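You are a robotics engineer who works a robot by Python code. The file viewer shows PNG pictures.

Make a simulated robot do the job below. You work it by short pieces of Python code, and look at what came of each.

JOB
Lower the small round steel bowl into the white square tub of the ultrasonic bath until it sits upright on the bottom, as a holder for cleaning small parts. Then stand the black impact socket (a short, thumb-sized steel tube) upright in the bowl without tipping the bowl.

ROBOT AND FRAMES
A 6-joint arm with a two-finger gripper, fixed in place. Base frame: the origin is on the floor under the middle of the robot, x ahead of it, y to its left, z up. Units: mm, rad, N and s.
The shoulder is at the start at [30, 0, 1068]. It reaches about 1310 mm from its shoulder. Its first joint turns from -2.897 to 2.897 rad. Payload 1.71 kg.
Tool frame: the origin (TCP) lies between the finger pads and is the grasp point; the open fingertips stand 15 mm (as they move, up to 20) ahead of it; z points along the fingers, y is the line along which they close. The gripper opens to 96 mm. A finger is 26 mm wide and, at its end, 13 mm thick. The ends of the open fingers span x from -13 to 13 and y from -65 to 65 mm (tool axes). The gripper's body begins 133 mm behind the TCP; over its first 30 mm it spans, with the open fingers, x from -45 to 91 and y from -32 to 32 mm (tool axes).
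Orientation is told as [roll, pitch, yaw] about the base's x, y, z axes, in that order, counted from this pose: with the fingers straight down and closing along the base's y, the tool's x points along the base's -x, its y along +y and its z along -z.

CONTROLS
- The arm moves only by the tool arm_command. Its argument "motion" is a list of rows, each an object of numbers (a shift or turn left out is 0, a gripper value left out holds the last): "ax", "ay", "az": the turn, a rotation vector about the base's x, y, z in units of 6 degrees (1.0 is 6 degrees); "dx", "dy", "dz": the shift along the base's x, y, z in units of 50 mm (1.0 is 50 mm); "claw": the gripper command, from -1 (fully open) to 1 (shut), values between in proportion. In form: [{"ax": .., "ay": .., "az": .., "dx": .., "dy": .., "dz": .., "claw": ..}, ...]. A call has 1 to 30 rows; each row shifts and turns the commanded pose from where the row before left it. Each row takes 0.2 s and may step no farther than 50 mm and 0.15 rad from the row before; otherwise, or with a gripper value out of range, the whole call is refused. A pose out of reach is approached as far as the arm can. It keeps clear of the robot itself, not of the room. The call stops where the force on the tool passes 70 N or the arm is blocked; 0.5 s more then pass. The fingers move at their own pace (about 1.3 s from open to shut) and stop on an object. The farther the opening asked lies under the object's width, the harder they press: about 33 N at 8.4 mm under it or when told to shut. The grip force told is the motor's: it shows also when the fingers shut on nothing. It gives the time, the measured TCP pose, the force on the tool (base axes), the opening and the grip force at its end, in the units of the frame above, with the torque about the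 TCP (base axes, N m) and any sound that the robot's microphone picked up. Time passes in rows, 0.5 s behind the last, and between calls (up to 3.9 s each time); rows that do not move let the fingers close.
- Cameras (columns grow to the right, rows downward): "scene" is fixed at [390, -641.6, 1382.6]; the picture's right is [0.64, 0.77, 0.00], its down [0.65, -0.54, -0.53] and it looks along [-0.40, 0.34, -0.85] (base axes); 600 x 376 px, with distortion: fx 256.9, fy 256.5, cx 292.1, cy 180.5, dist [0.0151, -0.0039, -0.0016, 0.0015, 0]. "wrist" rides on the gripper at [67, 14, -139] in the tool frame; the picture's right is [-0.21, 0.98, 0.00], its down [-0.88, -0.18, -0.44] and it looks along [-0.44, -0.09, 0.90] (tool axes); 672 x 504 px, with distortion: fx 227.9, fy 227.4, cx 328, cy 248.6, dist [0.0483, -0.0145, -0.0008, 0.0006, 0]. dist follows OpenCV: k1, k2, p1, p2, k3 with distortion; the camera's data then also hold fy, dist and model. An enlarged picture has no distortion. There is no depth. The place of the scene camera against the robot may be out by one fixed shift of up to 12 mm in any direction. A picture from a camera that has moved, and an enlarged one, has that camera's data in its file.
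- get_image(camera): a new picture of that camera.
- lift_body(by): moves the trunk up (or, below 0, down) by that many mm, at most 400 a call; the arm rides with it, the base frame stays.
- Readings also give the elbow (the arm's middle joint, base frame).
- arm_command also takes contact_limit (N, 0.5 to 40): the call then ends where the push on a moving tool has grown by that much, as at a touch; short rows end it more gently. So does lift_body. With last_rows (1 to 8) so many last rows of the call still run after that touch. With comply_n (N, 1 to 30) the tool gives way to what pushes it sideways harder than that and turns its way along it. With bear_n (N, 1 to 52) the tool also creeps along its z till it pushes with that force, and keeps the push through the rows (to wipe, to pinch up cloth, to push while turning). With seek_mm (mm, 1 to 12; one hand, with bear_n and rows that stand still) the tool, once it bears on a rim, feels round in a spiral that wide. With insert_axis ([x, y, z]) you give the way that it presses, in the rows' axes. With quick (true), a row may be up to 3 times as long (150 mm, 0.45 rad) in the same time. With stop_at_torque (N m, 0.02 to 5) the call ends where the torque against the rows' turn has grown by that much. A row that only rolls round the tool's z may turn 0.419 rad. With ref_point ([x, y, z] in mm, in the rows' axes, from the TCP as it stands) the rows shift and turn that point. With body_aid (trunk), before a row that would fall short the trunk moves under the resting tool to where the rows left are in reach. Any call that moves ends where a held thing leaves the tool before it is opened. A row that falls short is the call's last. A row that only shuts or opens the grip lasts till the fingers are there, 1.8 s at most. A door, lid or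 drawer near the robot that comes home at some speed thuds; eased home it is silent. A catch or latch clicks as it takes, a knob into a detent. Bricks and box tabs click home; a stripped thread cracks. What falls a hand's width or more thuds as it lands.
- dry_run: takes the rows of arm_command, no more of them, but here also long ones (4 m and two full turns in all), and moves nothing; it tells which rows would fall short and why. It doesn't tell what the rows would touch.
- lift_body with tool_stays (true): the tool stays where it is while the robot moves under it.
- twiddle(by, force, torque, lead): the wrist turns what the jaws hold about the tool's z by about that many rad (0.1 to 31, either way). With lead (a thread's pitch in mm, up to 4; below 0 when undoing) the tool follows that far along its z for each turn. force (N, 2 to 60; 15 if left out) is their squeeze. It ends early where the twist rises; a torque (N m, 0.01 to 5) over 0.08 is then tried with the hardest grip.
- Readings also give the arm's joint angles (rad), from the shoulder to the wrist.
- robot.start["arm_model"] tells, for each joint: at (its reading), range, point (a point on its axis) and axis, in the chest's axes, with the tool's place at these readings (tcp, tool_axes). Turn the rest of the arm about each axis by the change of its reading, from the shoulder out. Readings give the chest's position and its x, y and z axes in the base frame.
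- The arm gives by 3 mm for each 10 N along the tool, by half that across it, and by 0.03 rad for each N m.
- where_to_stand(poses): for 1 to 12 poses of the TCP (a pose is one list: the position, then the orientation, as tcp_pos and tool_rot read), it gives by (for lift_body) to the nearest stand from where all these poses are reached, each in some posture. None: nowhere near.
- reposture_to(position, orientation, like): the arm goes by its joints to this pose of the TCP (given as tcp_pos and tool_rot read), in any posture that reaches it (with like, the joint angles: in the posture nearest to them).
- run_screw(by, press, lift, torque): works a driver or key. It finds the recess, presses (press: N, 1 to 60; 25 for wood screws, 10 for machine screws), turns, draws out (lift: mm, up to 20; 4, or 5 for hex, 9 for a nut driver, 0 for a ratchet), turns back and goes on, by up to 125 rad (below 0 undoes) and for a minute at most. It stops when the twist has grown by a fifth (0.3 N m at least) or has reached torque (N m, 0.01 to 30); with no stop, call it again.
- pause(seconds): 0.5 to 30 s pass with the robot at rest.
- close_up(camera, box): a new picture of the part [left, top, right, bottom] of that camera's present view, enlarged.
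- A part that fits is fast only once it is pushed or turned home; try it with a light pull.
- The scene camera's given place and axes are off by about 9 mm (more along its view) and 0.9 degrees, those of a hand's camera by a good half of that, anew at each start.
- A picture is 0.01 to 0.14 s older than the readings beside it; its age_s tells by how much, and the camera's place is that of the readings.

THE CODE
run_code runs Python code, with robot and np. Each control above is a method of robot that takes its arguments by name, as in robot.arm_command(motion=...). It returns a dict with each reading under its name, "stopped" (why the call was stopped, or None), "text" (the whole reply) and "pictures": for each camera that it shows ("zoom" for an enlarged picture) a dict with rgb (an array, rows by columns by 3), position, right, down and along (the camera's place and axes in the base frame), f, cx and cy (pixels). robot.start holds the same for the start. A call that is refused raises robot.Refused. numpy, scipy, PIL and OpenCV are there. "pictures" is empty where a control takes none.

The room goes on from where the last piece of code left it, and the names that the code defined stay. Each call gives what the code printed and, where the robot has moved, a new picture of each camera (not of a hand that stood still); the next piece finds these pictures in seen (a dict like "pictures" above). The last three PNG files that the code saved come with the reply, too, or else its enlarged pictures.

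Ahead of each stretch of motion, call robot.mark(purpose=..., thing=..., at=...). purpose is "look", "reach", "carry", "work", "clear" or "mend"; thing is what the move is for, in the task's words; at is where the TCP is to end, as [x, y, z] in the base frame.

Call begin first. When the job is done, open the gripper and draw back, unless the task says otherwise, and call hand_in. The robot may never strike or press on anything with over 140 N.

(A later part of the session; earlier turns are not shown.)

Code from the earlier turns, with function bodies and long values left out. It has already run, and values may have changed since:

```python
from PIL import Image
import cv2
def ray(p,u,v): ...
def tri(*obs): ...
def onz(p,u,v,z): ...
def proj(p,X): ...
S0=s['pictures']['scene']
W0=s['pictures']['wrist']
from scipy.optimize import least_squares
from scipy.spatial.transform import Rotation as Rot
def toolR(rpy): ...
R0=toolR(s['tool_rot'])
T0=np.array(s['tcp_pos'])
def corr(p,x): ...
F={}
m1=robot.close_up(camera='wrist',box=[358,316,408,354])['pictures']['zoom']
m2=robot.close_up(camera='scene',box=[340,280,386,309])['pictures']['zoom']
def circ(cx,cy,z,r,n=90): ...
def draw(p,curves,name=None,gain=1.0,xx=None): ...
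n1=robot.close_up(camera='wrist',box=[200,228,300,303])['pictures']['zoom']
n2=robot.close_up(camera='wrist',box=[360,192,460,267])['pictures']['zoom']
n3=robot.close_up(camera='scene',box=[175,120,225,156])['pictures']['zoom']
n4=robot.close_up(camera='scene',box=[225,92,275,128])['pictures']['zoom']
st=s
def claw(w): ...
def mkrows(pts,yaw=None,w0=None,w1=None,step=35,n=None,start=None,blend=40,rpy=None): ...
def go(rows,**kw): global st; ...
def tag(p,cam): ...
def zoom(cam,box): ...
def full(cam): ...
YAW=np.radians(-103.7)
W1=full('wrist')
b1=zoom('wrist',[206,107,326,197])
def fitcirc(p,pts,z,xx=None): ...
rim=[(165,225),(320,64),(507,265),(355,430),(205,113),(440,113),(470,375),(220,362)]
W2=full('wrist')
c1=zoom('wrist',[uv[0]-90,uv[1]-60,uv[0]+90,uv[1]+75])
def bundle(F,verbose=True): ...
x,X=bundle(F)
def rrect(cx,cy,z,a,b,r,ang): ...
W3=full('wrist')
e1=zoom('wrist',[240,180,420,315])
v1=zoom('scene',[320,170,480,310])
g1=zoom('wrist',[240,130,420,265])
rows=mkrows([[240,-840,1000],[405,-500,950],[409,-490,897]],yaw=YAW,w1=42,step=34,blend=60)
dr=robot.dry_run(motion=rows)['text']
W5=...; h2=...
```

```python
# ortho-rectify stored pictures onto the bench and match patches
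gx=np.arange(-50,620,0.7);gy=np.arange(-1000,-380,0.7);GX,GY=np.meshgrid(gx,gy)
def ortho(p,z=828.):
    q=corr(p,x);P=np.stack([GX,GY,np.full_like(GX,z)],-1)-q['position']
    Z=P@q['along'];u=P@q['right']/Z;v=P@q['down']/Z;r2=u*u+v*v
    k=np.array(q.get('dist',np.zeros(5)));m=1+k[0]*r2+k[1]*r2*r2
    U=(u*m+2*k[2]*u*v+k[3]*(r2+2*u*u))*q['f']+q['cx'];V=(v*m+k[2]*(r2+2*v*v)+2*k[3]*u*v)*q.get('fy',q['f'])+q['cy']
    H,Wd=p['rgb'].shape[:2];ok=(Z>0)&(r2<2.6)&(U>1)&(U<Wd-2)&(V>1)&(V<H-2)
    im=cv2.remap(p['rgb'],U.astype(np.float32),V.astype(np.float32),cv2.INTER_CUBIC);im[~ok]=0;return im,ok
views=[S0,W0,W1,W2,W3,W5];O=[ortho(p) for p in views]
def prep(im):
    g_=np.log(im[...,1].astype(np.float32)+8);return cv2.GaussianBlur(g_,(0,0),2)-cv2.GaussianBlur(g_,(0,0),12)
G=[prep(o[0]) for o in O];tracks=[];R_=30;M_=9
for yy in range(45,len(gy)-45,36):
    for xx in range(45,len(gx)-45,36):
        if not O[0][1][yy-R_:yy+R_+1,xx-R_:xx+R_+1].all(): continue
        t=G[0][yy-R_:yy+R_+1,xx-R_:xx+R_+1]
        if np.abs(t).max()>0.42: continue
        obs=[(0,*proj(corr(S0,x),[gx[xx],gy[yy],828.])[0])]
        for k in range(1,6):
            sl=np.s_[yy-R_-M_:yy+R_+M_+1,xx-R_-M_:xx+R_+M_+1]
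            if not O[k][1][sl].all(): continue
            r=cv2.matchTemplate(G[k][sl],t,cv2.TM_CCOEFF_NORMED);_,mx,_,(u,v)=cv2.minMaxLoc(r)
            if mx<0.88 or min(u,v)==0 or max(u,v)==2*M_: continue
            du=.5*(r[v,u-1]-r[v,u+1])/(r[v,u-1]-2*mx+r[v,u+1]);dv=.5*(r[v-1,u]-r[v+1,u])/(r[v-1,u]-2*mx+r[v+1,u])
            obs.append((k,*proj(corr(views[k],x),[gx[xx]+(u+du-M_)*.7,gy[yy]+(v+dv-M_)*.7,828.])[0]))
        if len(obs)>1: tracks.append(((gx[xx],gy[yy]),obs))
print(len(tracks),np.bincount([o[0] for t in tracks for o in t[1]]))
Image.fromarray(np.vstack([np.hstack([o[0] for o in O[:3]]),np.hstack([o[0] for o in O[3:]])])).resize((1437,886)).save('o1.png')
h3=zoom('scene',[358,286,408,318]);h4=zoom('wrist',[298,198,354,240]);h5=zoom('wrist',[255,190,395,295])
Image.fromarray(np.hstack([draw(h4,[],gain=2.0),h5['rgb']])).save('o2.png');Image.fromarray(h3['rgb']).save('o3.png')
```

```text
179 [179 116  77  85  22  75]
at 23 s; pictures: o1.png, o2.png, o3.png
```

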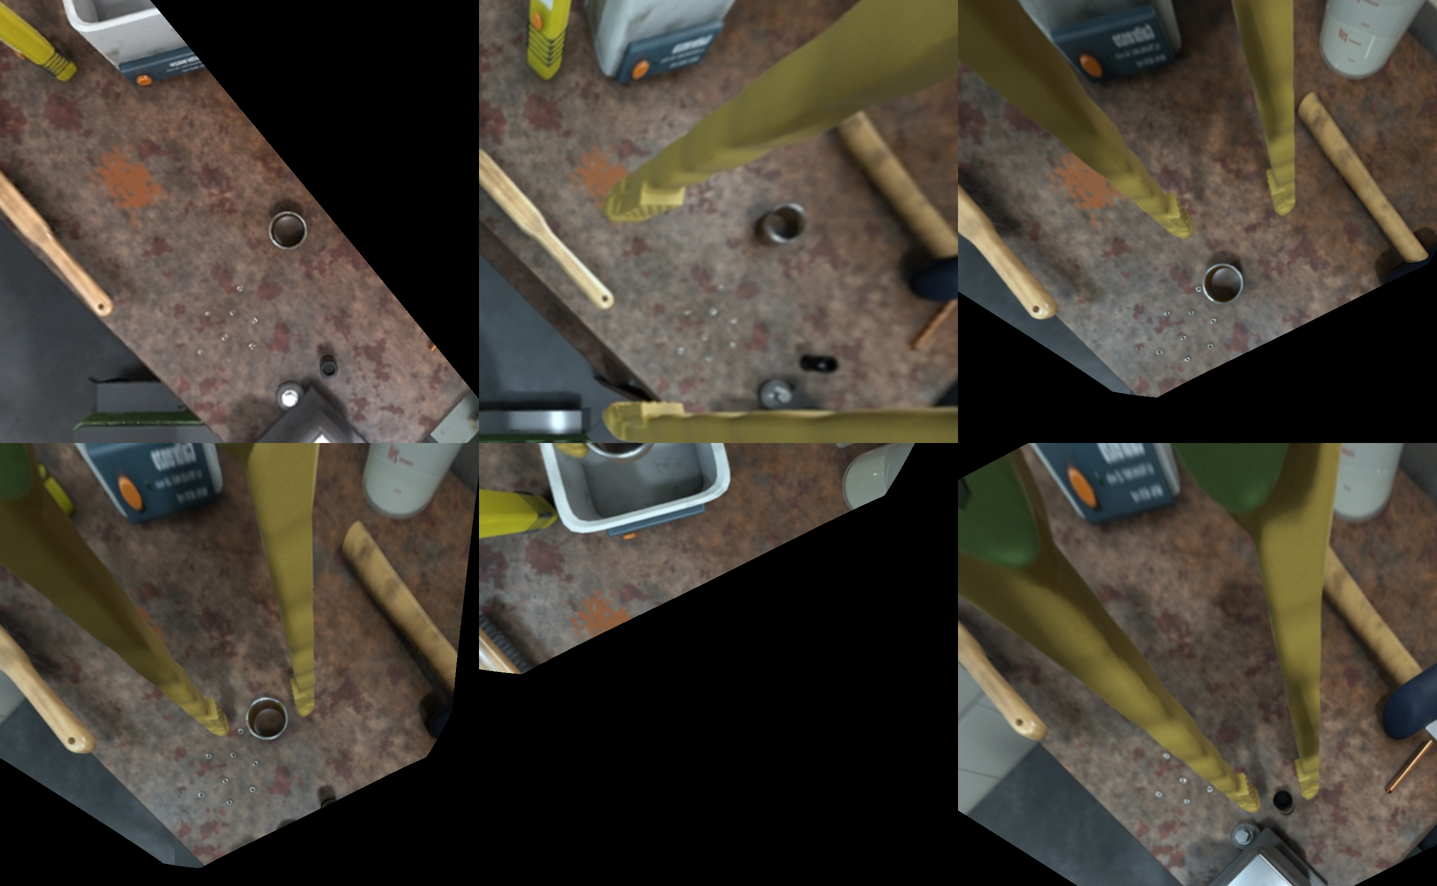

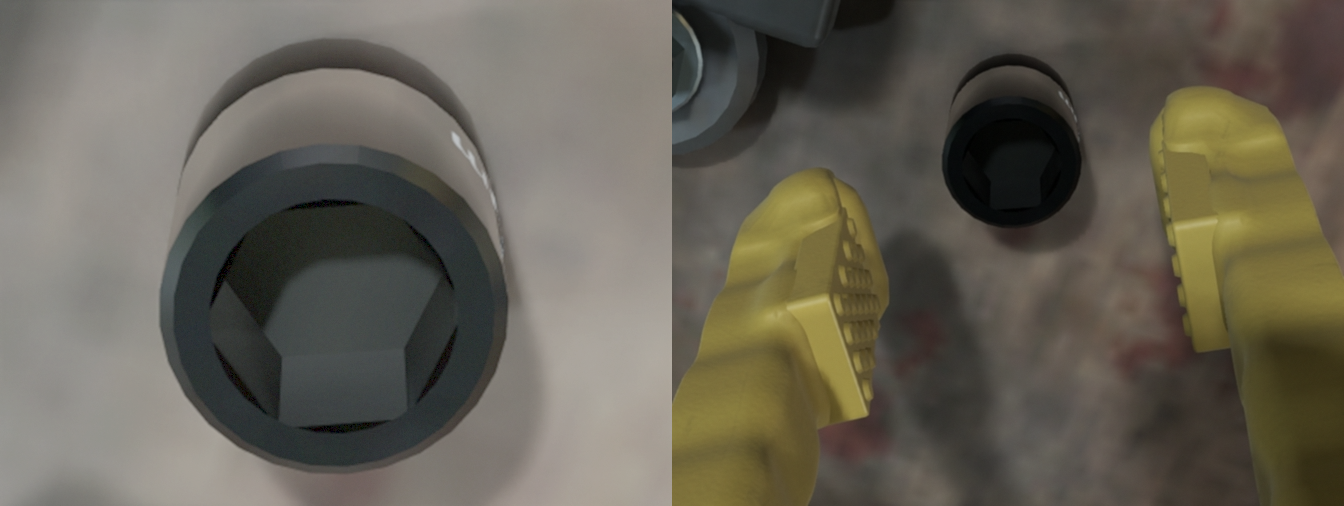

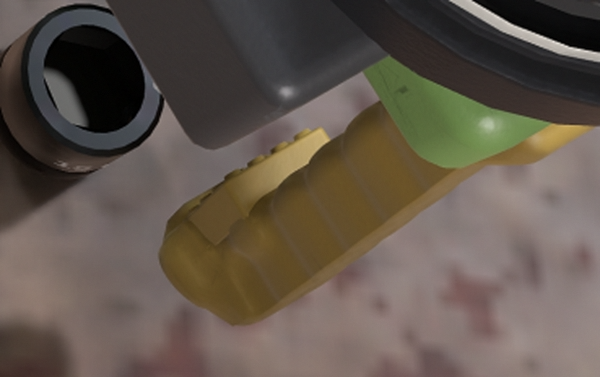

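```python
from scipy.sparse import lil_matrix
F['sock']=[(m2,328,163),(m1,357.5,321),(h4,333.5,316)]
F['bolt']=F['bolt'][:2]+[(W5,246,203.5)]
pads=[[(n1,352,217,1,-1),(n1,418,384,-1,-1),(n2,255,262,1,1),(n2,272,449,-1,1),(n3,331,119,-1,-1),(n4,259,166,-1,1),(n4,200,112,1,1)],
      [(h5,158,293,1,-1),(h5,197,416,-1,-1),(h5,502,221,1,1),(h5,524,351,-1,1),(h3,224,183,-1,1),(h3,323,127,1,1)]]
def bundle2():
    names=list(F);poses=[]
    def pid(p):
        if p['cam']=='s': return -1
        for k,q in enumerate(poses):
            if np.linalg.norm(q['position']-p['position'])<0.5: return k
        poses.append(p);return len(poses)-1
    ob=[];nT=len(tracks)
    for k,(xy,obs) in enumerate(tracks):
        for vi,u,v in obs: ob.append((k,pid(views[vi]),*ray(views[vi],u,v),0.002))
    for k,n in enumerate(names):
        for p,u,v in F[n]: ob.append((nT+k,pid(p),*ray(p,u,v),0.0012 if 'dist' not in p else .003))
    pi=[];k=nT+len(names)
    for m,obs in enumerate(pads):
        for p,u,v,s1,s2 in obs: ob.append((k,pid(p),*ray(p,u,v),0.0015));pi.append((m,s1,s2,pid(obs[0][0]),obs[0][0]));k+=1
    I=np.array([o[0] for o in ob]);J=np.array([o[1] for o in ob]);Oo=np.array([o[2] for o in ob]);D=np.array([o[3] for o in ob]);S=np.array([o[4] for o in ob]);nP=len(poses)
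    def unpack(v):
        a_=12+6*nP;return v[:12],v[12:a_].reshape(-1,6),v[a_],v[a_+1:a_+1+2*nT].reshape(-1,2),v[a_+1+2*nT:].reshape(-1,3)
    def res(v):
        x,pp,zb,xy,Y=unpack(v)
        P=np.vstack([np.c_[xy,np.full(nT,zb)],Y[:len(names)]]+[[p['T']+pp[j,:3]+Rot.from_rotvec(pp[j,3:]).apply(p['R']@(Y[len(names)+m]*[s1,s2,1]))] for m,s1,s2,j,p in pi])
        dR=np.array([Rot.from_rotvec(q['R']@x[9:12]+pp[k,3:]).as_matrix() for k,q in enumerate(poses)]+[Rot.from_rotvec(x[3:6]).as_matrix()])
        dT=np.array([q['R']@x[6:9]+pp[k,:3]+np.cross(pp[k,3:],q['position']-q['T']) for k,q in enumerate(poses)]+[x[:3]])
        w=P[I]-Oo-dT[J];w/=np.linalg.norm(w,axis=1)[:,None]
        return np.r_[x[0:3]/10,x[3:6]/0.0095,x[6:9]/3.5,x[9:12]/0.0055,(pp/[.4,.4,.4,.002,.002,.002]).ravel(),((w-np.einsum('nij,nj->ni',dR[J],D))/S[:,None]).ravel()]
    v0=np.r_[x,np.zeros(6*nP),828,np.array([t[0] for t in tracks]).ravel(),np.array([tri(*[(corr(p,x),u,v) for p,u,v in F[n]])[0] for n in names]+[[9,42,-20],[9,20,-20]]).ravel()]
    sol=least_squares(res,v0,loss='soft_l1',f_scale=1.5,x_scale='jac',max_nfev=25)
    x_,pp,zb,xy,Y=unpack(sol.x);print('cost',sol.cost,len(sol.fun),x_.round(4),'\n',pp.round(4),'bench',zb,'pads',Y[len(names):].round(1))
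    return x_,dict(zip(names,Y)),zb
x2,X2,zbench=bundle2()
for n in ('nut7','sock','bowl','bowl2','bolt'): print(n,X2[n].round(1))
```

```text
cost 63.454569866718884 1923 [-5.7878 -7.3835 22.75   -0.0071  0.0098  0.0051 -6.5174  1.2192  1.5463
 -0.0032  0.0058  0.0132] 
 [[-0.1862 -0.2653 -0.2491  0.0006  0.0007  0.0002]
 [ 0.4556  0.2284  0.6265  0.0011 -0.0006 -0.0013]
 [-0.0991  0.2596 -1.0239 -0.0004  0.0003  0.0004]
 [-0.2091  0.0529  0.0438  0.0004  0.0009  0.001 ]
 [ 0.1213 -0.2766  0.276  -0.0014 -0.0001 -0.0003]] bench 827.205363707353 pads [[  8.9  42.  -20.3]
 [  8.8  20.7 -19.8]]
nut7 [ 287.7 -597.   829.5]
sock [ 409.3 -492.4  857.8]
bowl [ 356.3 -676.2  854.2]
bowl2 [ 327.4 -606.   854.4]
bolt [ 357.5 -450.   849.9]
at 23 s; pictures: none, as the robot has not moved
```

```python
x=x2;X=X2
def tl(T,R,pts): return np.array([T+R@np.array(p,float) for p in pts])
cv=[tl(T0,R0,[[-9,sy*42,-20.3],[9,sy*42,-20.3],[9,sy*51,15],[-9,sy*51,15],[-9,sy*42,-20.3]]) for sy in (-1,1)]+[tl(T0,R0,[[-9,sy*51,15],[-9,sy*62,15],[9,sy*62,15]]) for sy in (-1,1)]
Image.fromarray(np.hstack([draw(n3,cv),draw(n4,cv)])).save('o1.png')
T5,R5=h5['T'],h5['R'];sx,sy_,sz=X['sock']
cv=[tl(T5,R5,[[-9,sy*20.7,-19.8],[9,sy*20.7,-19.8],[9,sy*22,19],[-9,sy*22,19],[-9,sy*20.7,-19.8]]) for sy in (-1,1)]+[circ(sx,sy_,sz-1,12.2),circ(sx,sy_,zbench+1,12)]
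Image.fromarray(np.hstack([draw(h5,cv),draw(h4,cv,gain=2)])).save('o2.png');Image.fromarray(np.hstack([draw(h2,cv),draw(h3,cv)])).save('o3.png')
fl=[(243,230),(375,378),(440,364),(290,340),(262,163)];fl2=[(254,180),(345,274),(434,185),(280,248),(410,250)]
for z in (828,830,832,834): print(z,fitcirc(b1,fl,z),fitcirc(c1,fl2,z))
print(fitcirc(b1,rim,854.3),fitcirc(c1,[(223,218),(466,218),(344,104),(344,333)],854.3))
```

```text
828 (array([ 325.68, -606.43,   20.8 ]), np.float64(0.12)) (array([ 327.09, -608.13,   21.52]), np.float64(0.27))
830 (array([ 326.14, -606.52,   20.62]), np.float64(0.12)) (array([ 327.35, -607.51,   21.3 ]), np.float64(0.27))
832 (array([ 326.6 , -606.62,   20.44]), np.float64(0.12)) (array([ 327.62, -606.9 ,   21.08]), np.float64(0.26))
834 (array([ 327.06, -606.72,   20.26]), np.float64(0.12)) (array([ 327.88, -606.28,   20.86]), np.float64(0.26))
(array([ 327.01, -606.36,   25.09]), np.float64(0.13)) (array([ 327.32, -606.64,   25.48]), np.float64(0.01))
at 23 s; pictures: o1.png, o2.png, o3.png
```

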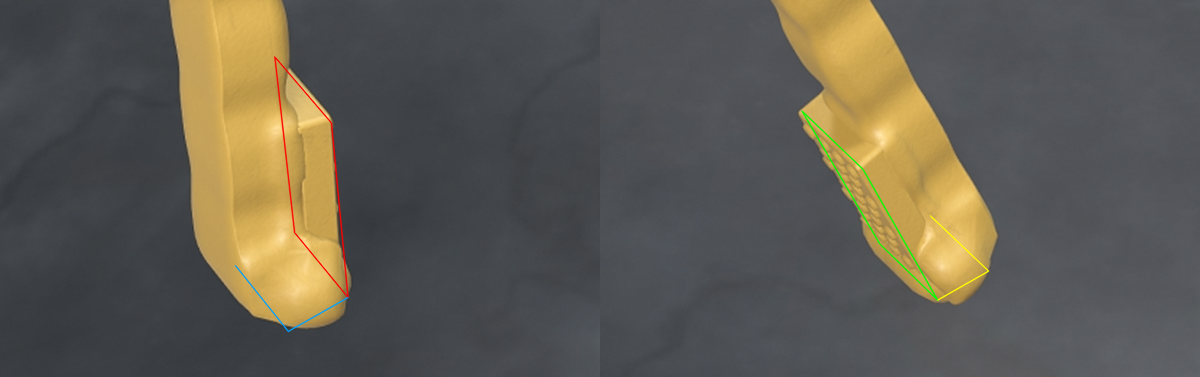

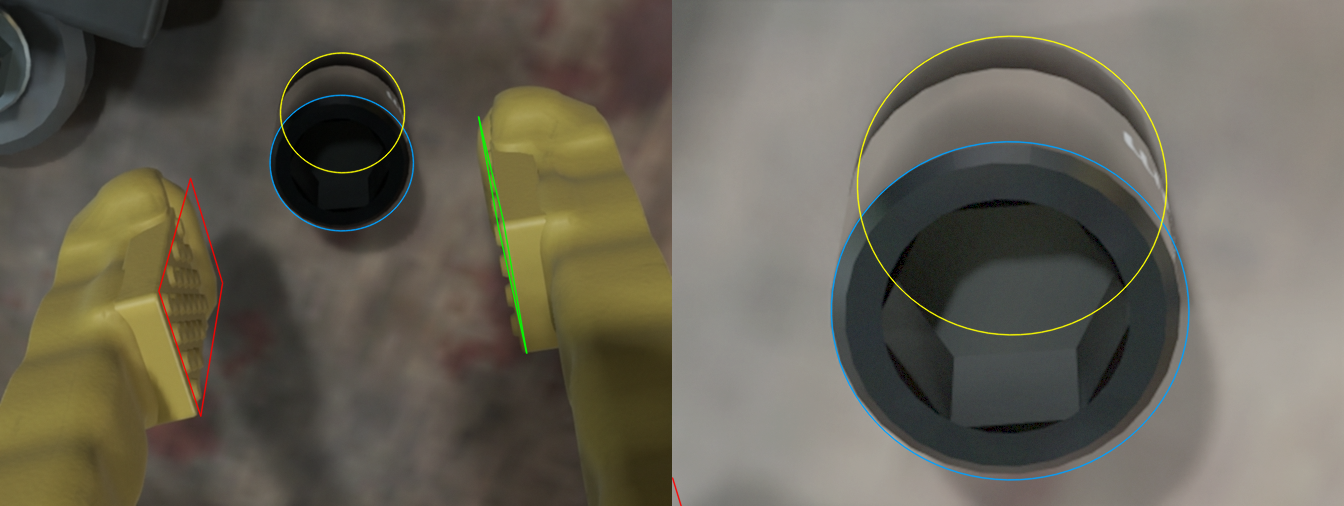

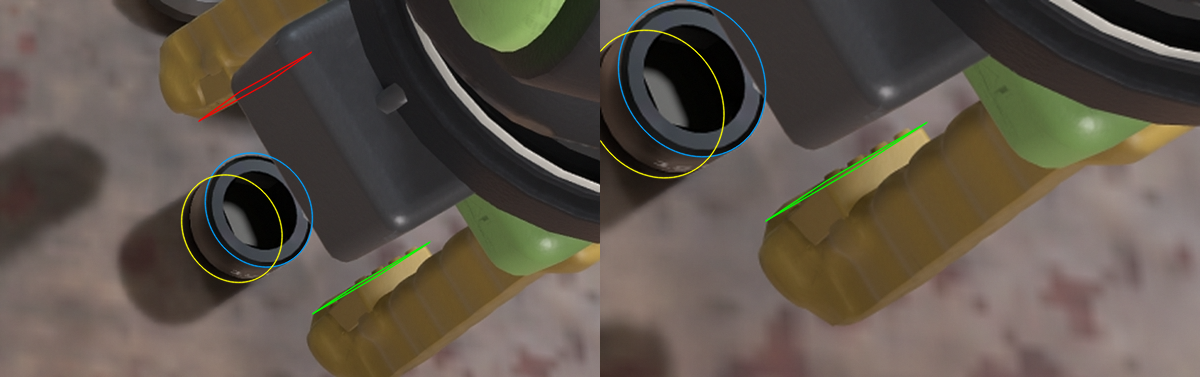

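```python
robot.mark(purpose='reach',thing='black impact socket',at=[409.4,-492.2,869])
go(mkrows([[409.4,-492.2,869]],yaw=YAW,step=11))
k1=zoom('wrist',[255,190,395,295]);k2=zoom('scene',[335,268,405,312])
print(toolR(st['tool_rot']).T@(X['sock']-st['tcp_pos']))
draw(k1,[circ(sx,sy_,sz-1,11.9)],'o1.png',1.4);draw(k2,[],'o2.png',1.2);
```

```text
clock: 24.6
tcp_pos: [409.2, -492.0, 869.4]
tool_rot: [0.0, 0.0, -1.808]
force: [-0.6, 0.0, -0.6]
ft_torque: [-0.01, 0.03, 0.02]
grip_width: 42.5
grasp_force: 0.0
joint angles: [0.937, 0.511, 0.0, 2.525, 0.012, 1.56, 0.871]
elbow: [176.1, -197.5, 1504.5]
joints allow a turn about the tool's z of: [2.094, -3.84]
trunk travel left (down, up): [-235.0, 155.0]
chest position: [16.6, 0.5, 1067.6]
chest axes: [[0.9999, 0.0, -0.0156], [0.0, 1.0, 0.0], [0.0156, 0.0, 0.9999]]
[-0.38477167  0.19208039 11.61837878]
at 25 s; pictures: scene, wrist, o1.png, o2.png
```

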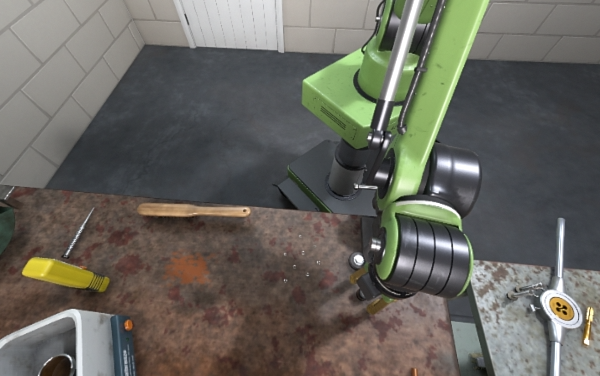

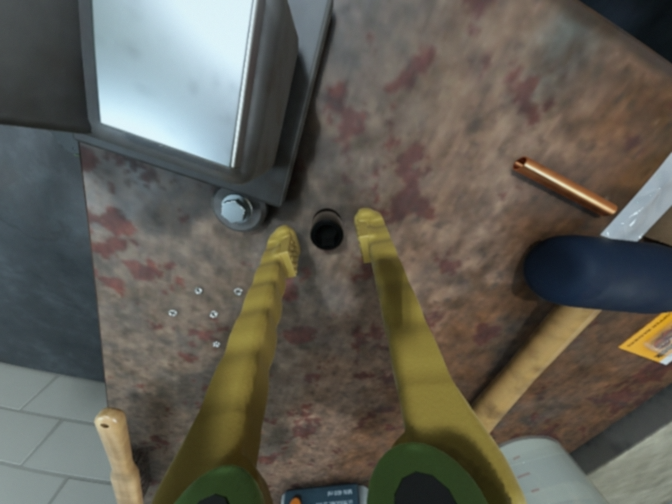

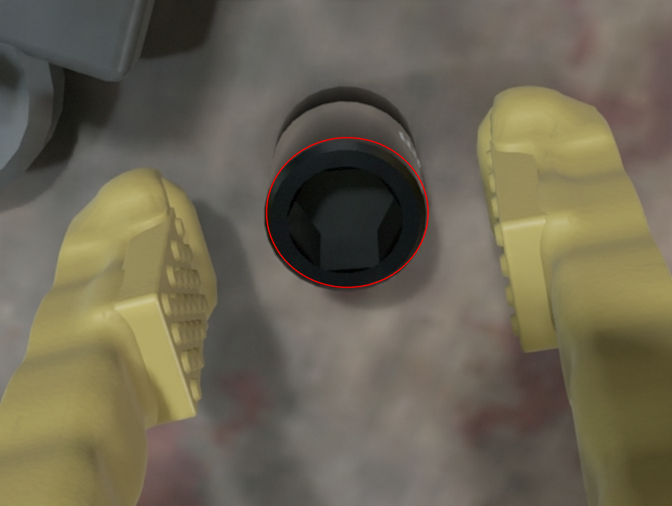

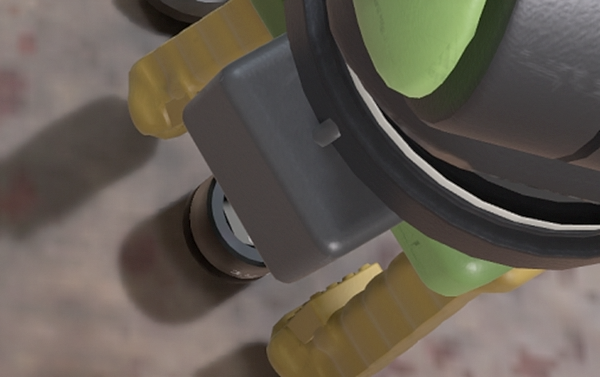

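```python
go([dict(claw=claw(16))])
k3=zoom('wrist',[255,190,395,295]);k4=zoom('scene',[335,268,405,312])
Tg=np.array(st['tcp_pos']);Rg=toolR(st['tool_rot'])
draw(k3,[circ(sx,sy_,sz-1,11.9)],'o1.png',1.4);draw(k4,[],'o2.png',1.2);
```

```text
clock: 26.0
tcp_pos: [409.2, -492.4, 869.4]
tool_rot: [-0.002, -0.002, -1.808]
force: [-0.3, 0.2, 1.0]
mean force: [-0.1, 0.19, 0.04]
ft_torque: [-0.02, -0.02, -0.01]
grip_width: 23.4
grasp_force: 20.1
joint angles: [0.935, 0.511, 0.0, 2.525, 0.01, 1.562, 0.873]
elbow: [176.1, -197.5, 1504.5]
joints allow a turn about the tool's z of: [2.094, -3.84]
trunk travel left (down, up): [-235.0, 155.0]
chest position: [16.6, 0.4, 1067.6]
chest axes: [[0.9999, 0.0, -0.0156], [0.0, 1.0, 0.0001], [0.0156, -0.0001, 0.9999]]
at 26 s; pictures: scene, wrist, o1.png, o2.png
```

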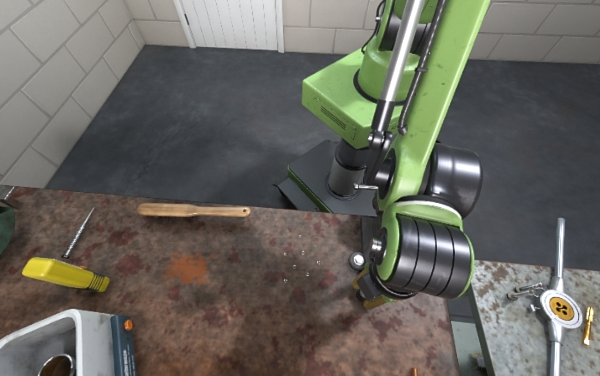

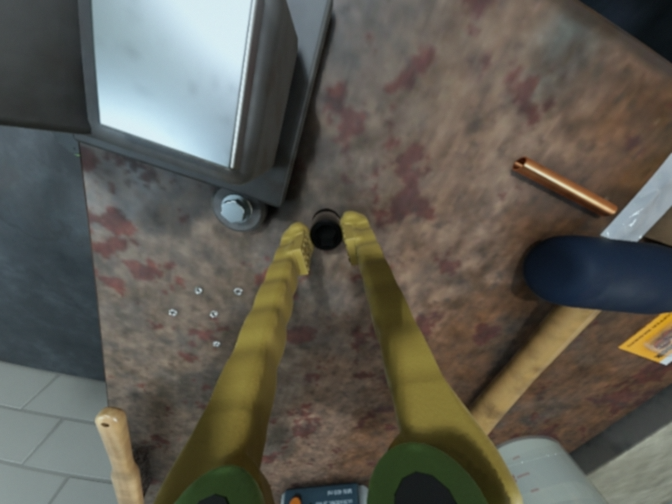

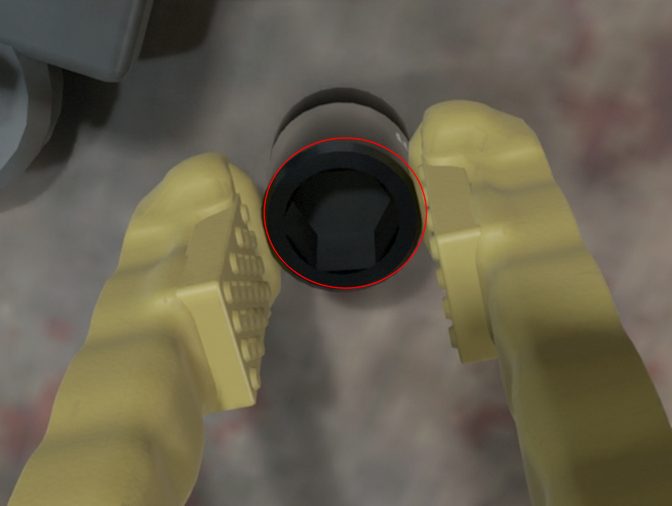

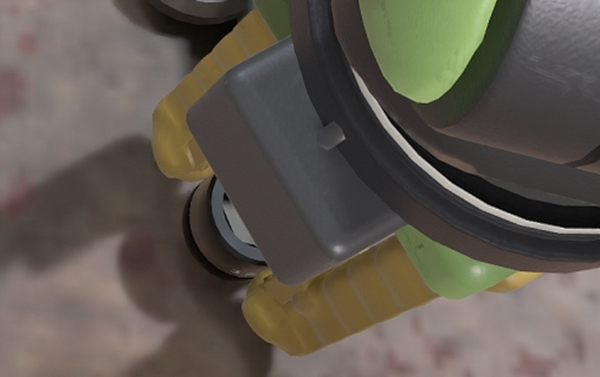

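```python
print('bowl',fitcirc(e1,[(183,232),(461,232),(324,102),(324,361)],913.8),fitcirc(g1,[(230,297),(421,297),(326,205),(326,391)],913.8))
robot.mark(purpose='carry',thing='black impact socket',at=[181,-963,931])
go(mkrows([[409,-494,892]],step=11))
k5=zoom('wrist',[255,190,395,295]);draw(k5,[],'o1.png',1.4);
```

```text
bowl (array([ 181.13, -964.27,   25.25]), np.float64(0.32)) (array([ 181.22, -964.02,   25.26]), np.float64(0.04))
clock: 27.0
tcp_pos: [409.2, -491.6, 890.3]
tool_rot: [-0.002, -0.002, -1.808]
force: [-0.4, 0.5, -0.6]
ft_torque: [-0.02, 0.0, 0.0]
grip_width: 23.4
grasp_force: 19.5
joint angles: [0.937, 0.473, 0.0, 2.478, 0.01, 1.562, 0.871]
elbow: [163.7, -181.6, 1512.1]
joints allow a turn about the tool's z of: [2.094, -3.84]
trunk travel left (down, up): [-235.0, 155.0]
chest position: [16.6, 0.5, 1067.6]
chest axes: [[0.9999, 0.0, -0.0157], [0.0, 1.0, 0.0], [0.0157, 0.0, 0.9999]]
at 27 s; pictures: scene, wrist, o1.png
```

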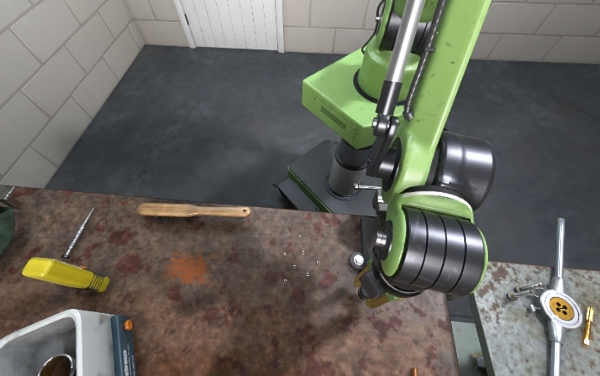

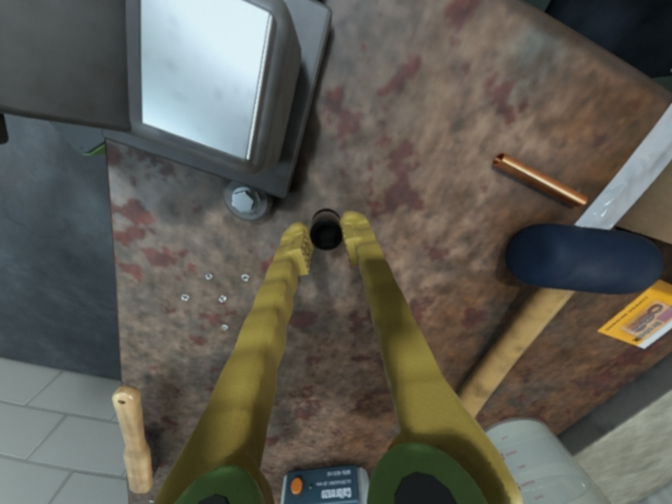

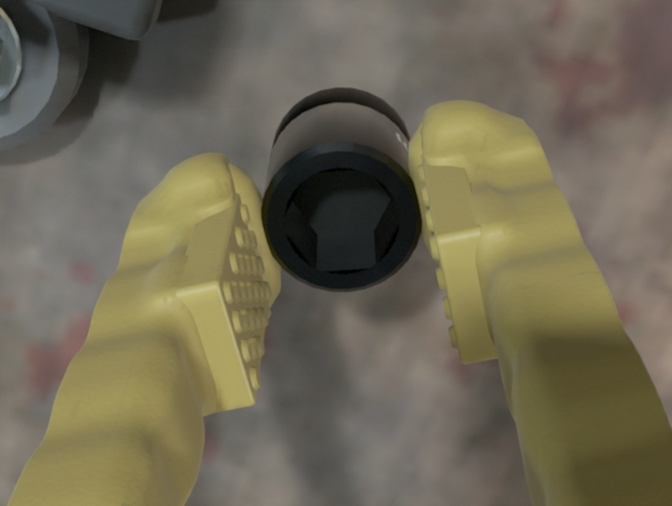

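```python
rows=mkrows([[400,-520,950],[228,-850,1028],[181,-963.5,1026],[181,-963.5,980]],yaw=YAW,step=30,blend=50);print(len(rows))
go(rows)
k6=zoom('wrist',[255,170,395,275]);k7=zoom('wrist',[255,190,395,295]);k8=zoom('scene',[0,300,120,376])
Image.fromarray(np.hstack([draw(k6,[circ(181.2,-964.1,913.8,25.25)],gain=1.5),draw(k7,[],gain=1.5)])).save('o1.png');draw(k8,[],'o2.png');
```

```text
26
clock: 32.6
tcp_pos: [181.0, -965.9, 981.2]
tool_rot: [0.008, 0.0, -1.81]
force: [-0.1, -0.2, 0.3]
ft_torque: [0.03, -0.02, 0.03]
grip_width: 23.4
grasp_force: 19.3
joint angles: [1.436, 1.011, 0.0, 1.784, 0.021, 1.566, 0.372]
elbow: [88.0, -418.8, 1333.2]
joints allow a turn about the tool's z of: [2.618, -3.316]
trunk travel left (down, up): [-235.0, 155.0]
chest position: [16.4, 0.2, 1067.6]
chest axes: [[0.9999, 0.0, -0.0154], [0.0, 1.0, 0.0003], [0.0154, -0.0003, 0.9999]]
at 33 s; pictures: scene, wrist, o1.png, o2.png
```

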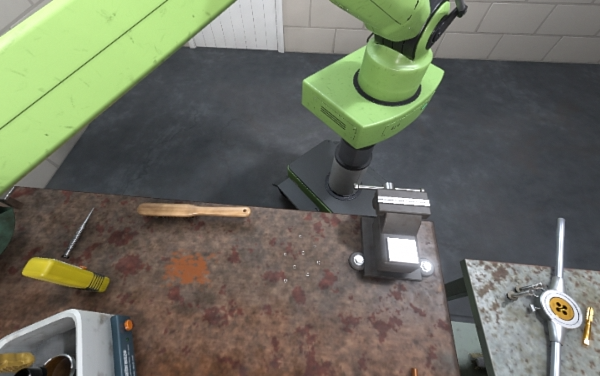

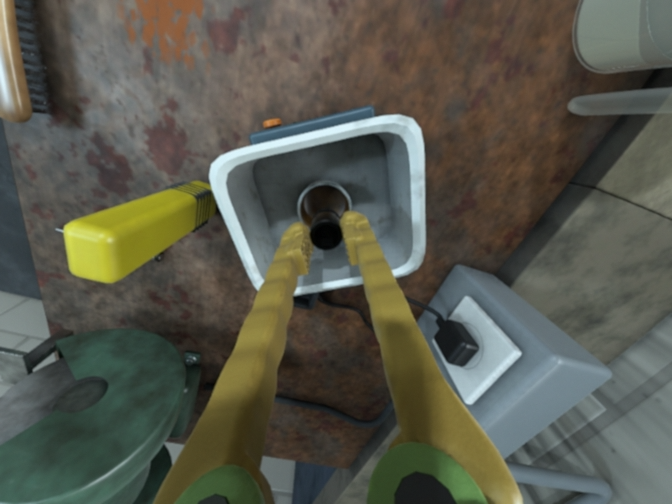

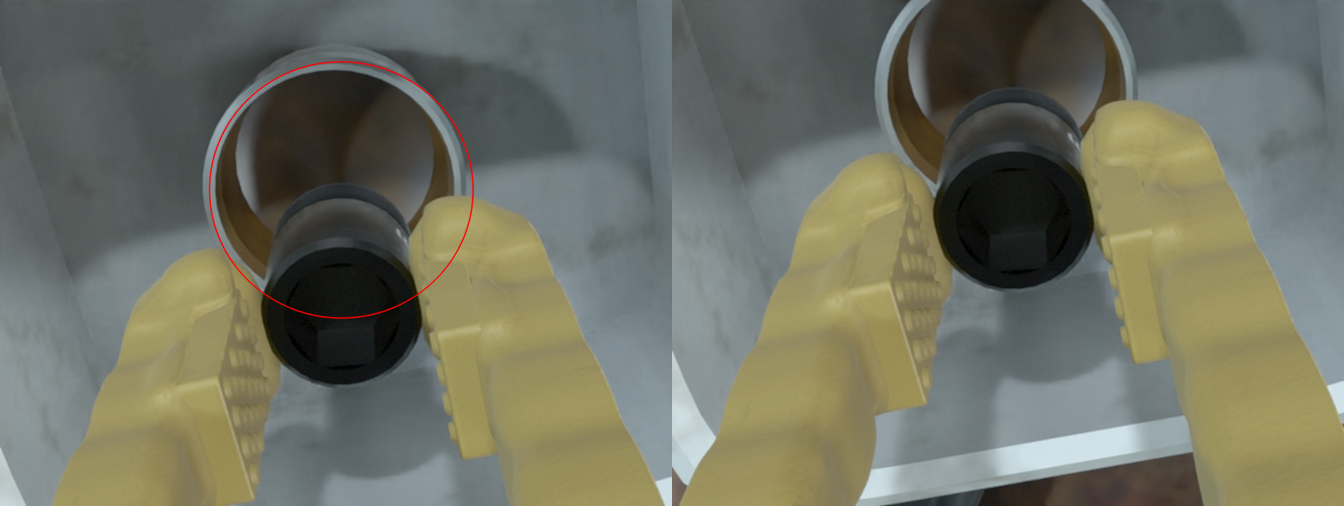

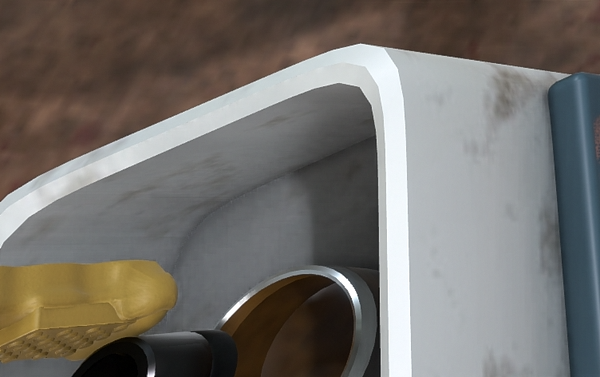

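```python
go(mkrows([[180.4,-964,941]],yaw=YAW,step=14))
q1=zoom('wrist',[255,180,395,285])
draw(q1,[circ(180.4,-963.8,913.8,25.25)],'o1.png',gain=1.5);
```

```text
clock: 33.8
tcp_pos: [179.6, -963.5, 940.5]
tool_rot: [-0.001, 0.002, -1.809]
force: [-0.7, -0.2, -0.2]
ft_torque: [-0.02, -0.02, 0.01]
grip_width: 23.4
grasp_force: 19.6
joint angles: [1.435, 1.037, 0.0, 1.848, 0.016, 1.571, 0.374]
elbow: [86.7, -424.8, 1321.8]
joints allow a turn about the tool's z of: [2.618, -3.316]
trunk travel left (down, up): [-235.0, 155.0]
chest position: [16.5, 0.4, 1067.6]
chest axes: [[0.9999, 0.0, -0.0155], [0.0, 1.0, 0.0001], [0.0155, -0.0001, 0.9999]]
at 34 s; pictures: scene, wrist, o1.png
```

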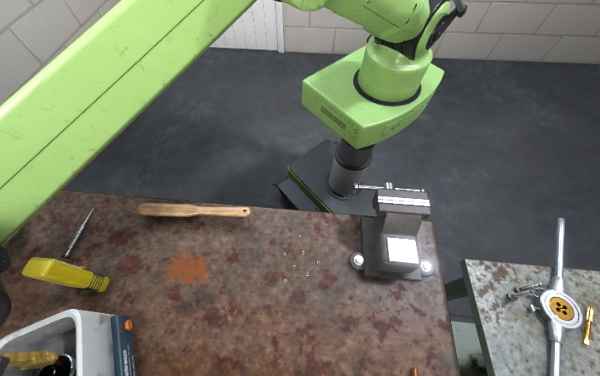

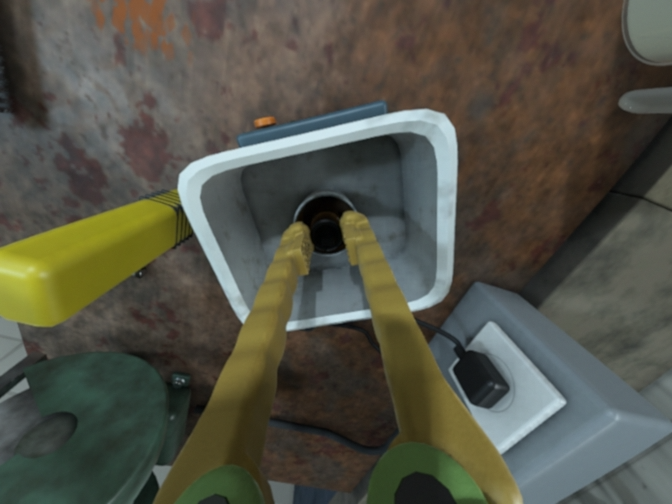

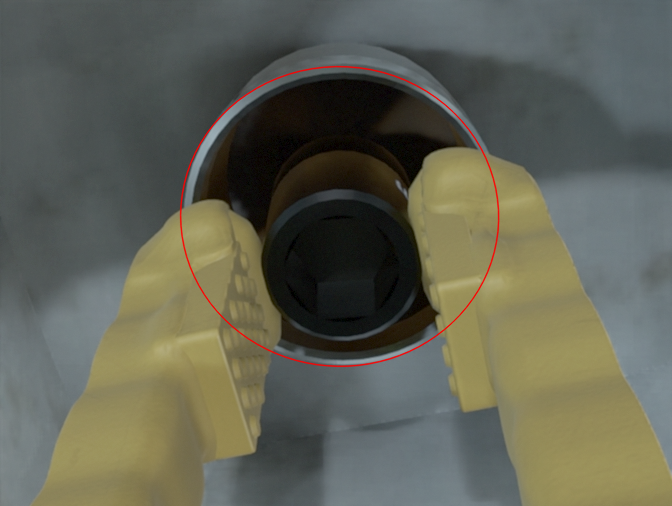

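```python
go([dict(dz=-1.0/50,dx=0.25/50,dy=-0.1/50)]*4+[dict(dz=-1.0/50)]*12,contact_limit=3)
q2=zoom('wrist',[255,180,395,285]);q3=zoom('scene',[20,336,90,376])
draw(q2,[circ(180.4,-963.8,913.8,25.25)],'o1.png',gain=1.7);draw(q3,[],'o2.png',gain=1.4);
```

```text
clock: 35.5
tcp_pos: [181.2, -965.2, 936.8]
tool_rot: [-0.001, 0.002, -1.809]
force: [-0.2, -0.2, -0.4]
ft_torque: [-0.01, -0.01, -0.01]
grip_width: 23.4
grasp_force: 20.1
joint angles: [1.435, 1.044, 0.0, 1.85, 0.016, 1.573, 0.374]
elbow: [86.4, -427.0, 1318.5]
joints allow a turn about the tool's z of: [2.618, -3.316]
trunk travel left (down, up): [-235.0, 155.0]
chest position: [16.5, 0.2, 1067.6]
chest axes: [[0.9999, 0.0, -0.0155], [0.0, 1.0, 0.0002], [0.0155, -0.0002, 0.9999]]
stopped in row 6: the force on the tool changed by as much as was asked; the commanded pose now lies on the row's line, as far along as the tool got
at 36 s; pictures: scene, wrist, o1.png, o2.png
```

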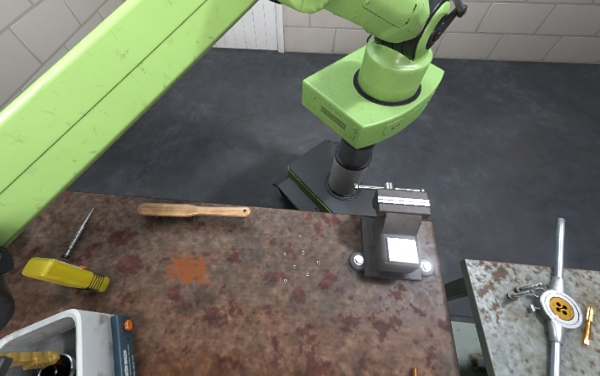

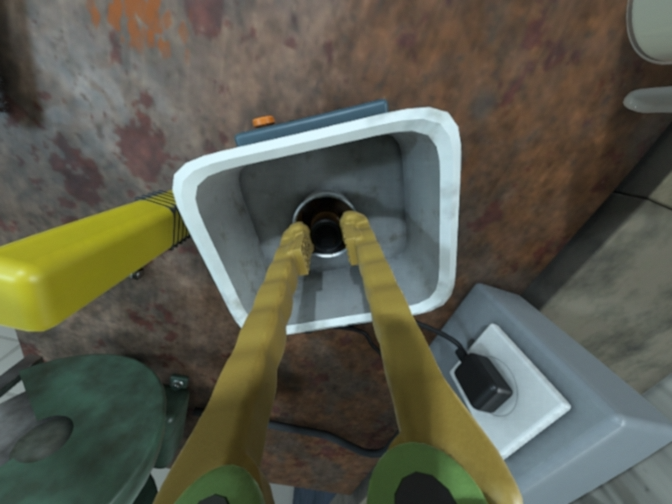

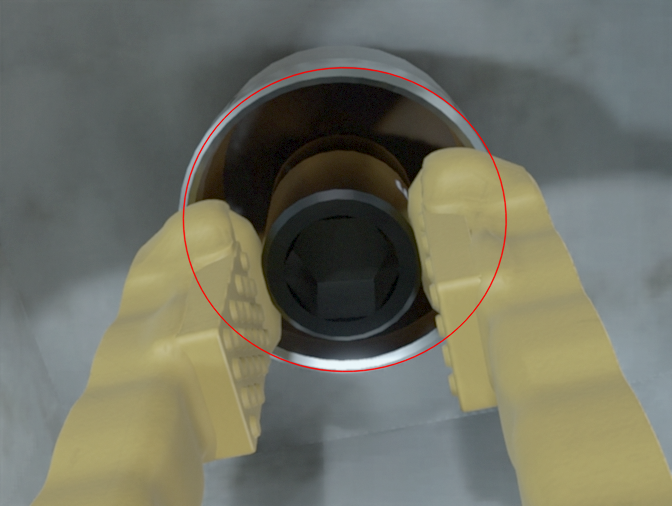

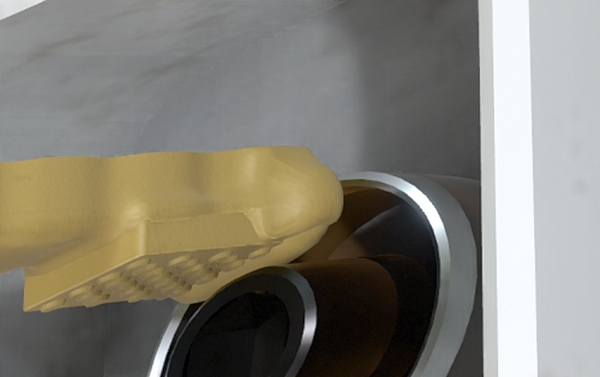

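```python
robot.mark(purpose='clear',thing='black impact socket',at=[181,-965,1060])
go([dict(claw=claw(30))]+mkrows([[181,-965,1060]],w0=34,w1=70,step=22))
r1=zoom('wrist',[285,165,369,228]);r2=zoom('scene',[15,330,95,376])
cv=[circ(180.4,-963.8,913.8,25.25),circ(181,-965,924.3,11.9)]
Image.fromarray(np.hstack([draw(r1,[],gain=1.7),draw(r1,cv,gain=1.7)])).save('o1.png');Image.fromarray(np.hstack([draw(r2,[],gain=1.4),draw(r2,cv,gain=1.4)])).save('o2.png')
```

```text
clock: 38.1
tcp_pos: [181.1, -964.5, 1060.4]
tool_rot: [-0.003, 0.001, -1.809]
force: [-0.1, -0.5, -0.4]
ft_torque: [0.0, -0.04, 0.01]
grip_width: 69.7
grasp_force: 0.0
joint angles: [1.435, 0.976, 0.0, 1.642, 0.012, 1.571, 0.375]
elbow: [84.1, -407.9, 1347.5]
joints allow a turn about the tool's z of: [2.618, -3.316]
trunk travel left (down, up): [-235.0, 155.0]
chest position: [16.4, 0.2, 1067.6]
chest axes: [[0.9999, 0.0, -0.0155], [0.0, 1.0, 0.0002], [0.0155, -0.0002, 0.9999]]
at 38 s; pictures: scene, wrist, o1.png, o2.png
```

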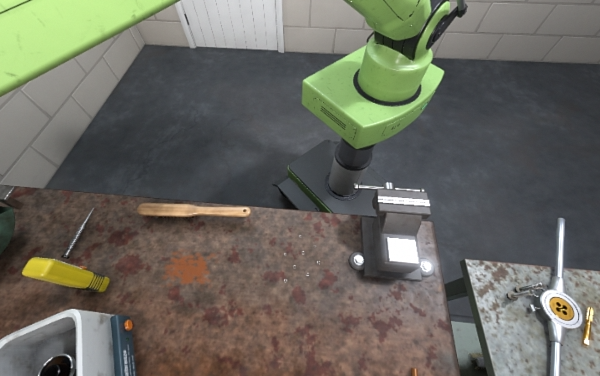

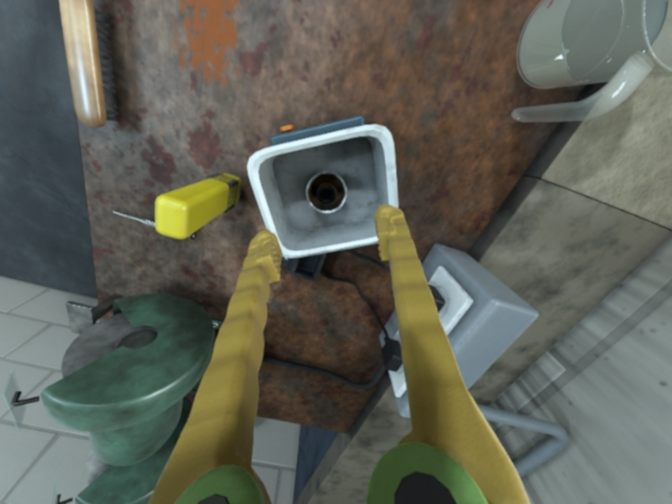

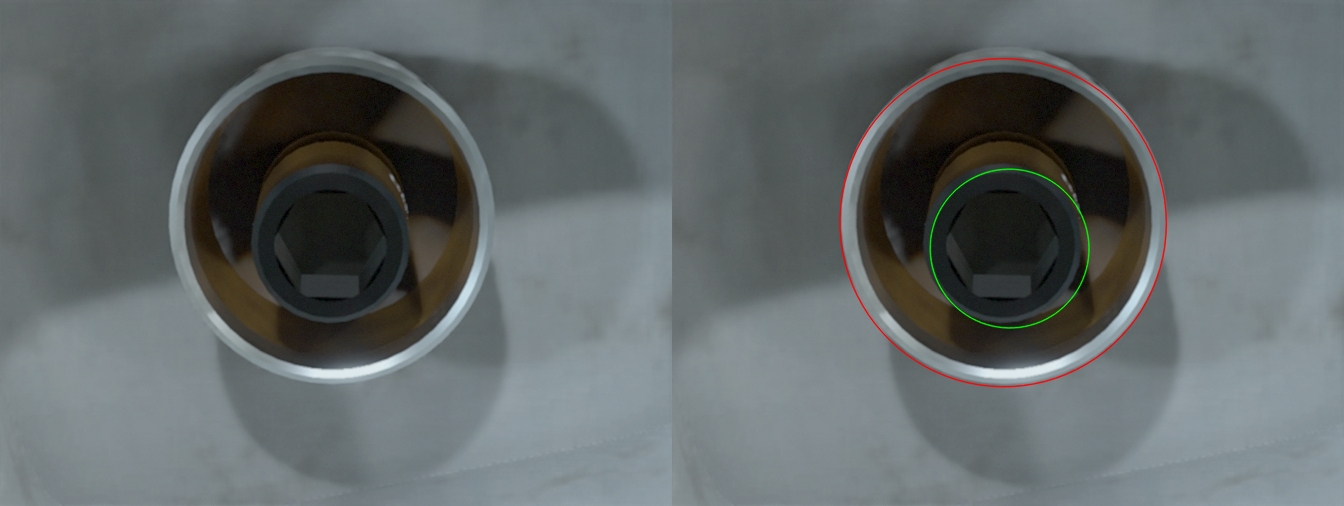

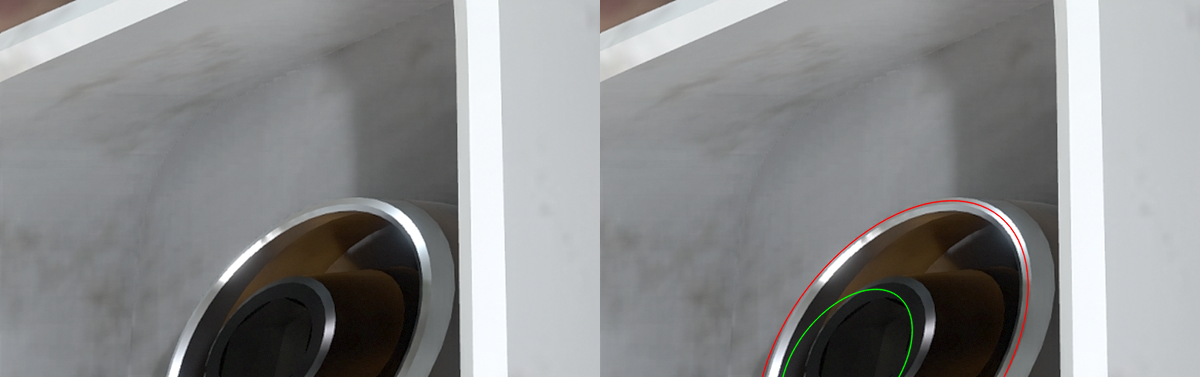

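Request:
hand_in()

```text
Handed in.
```

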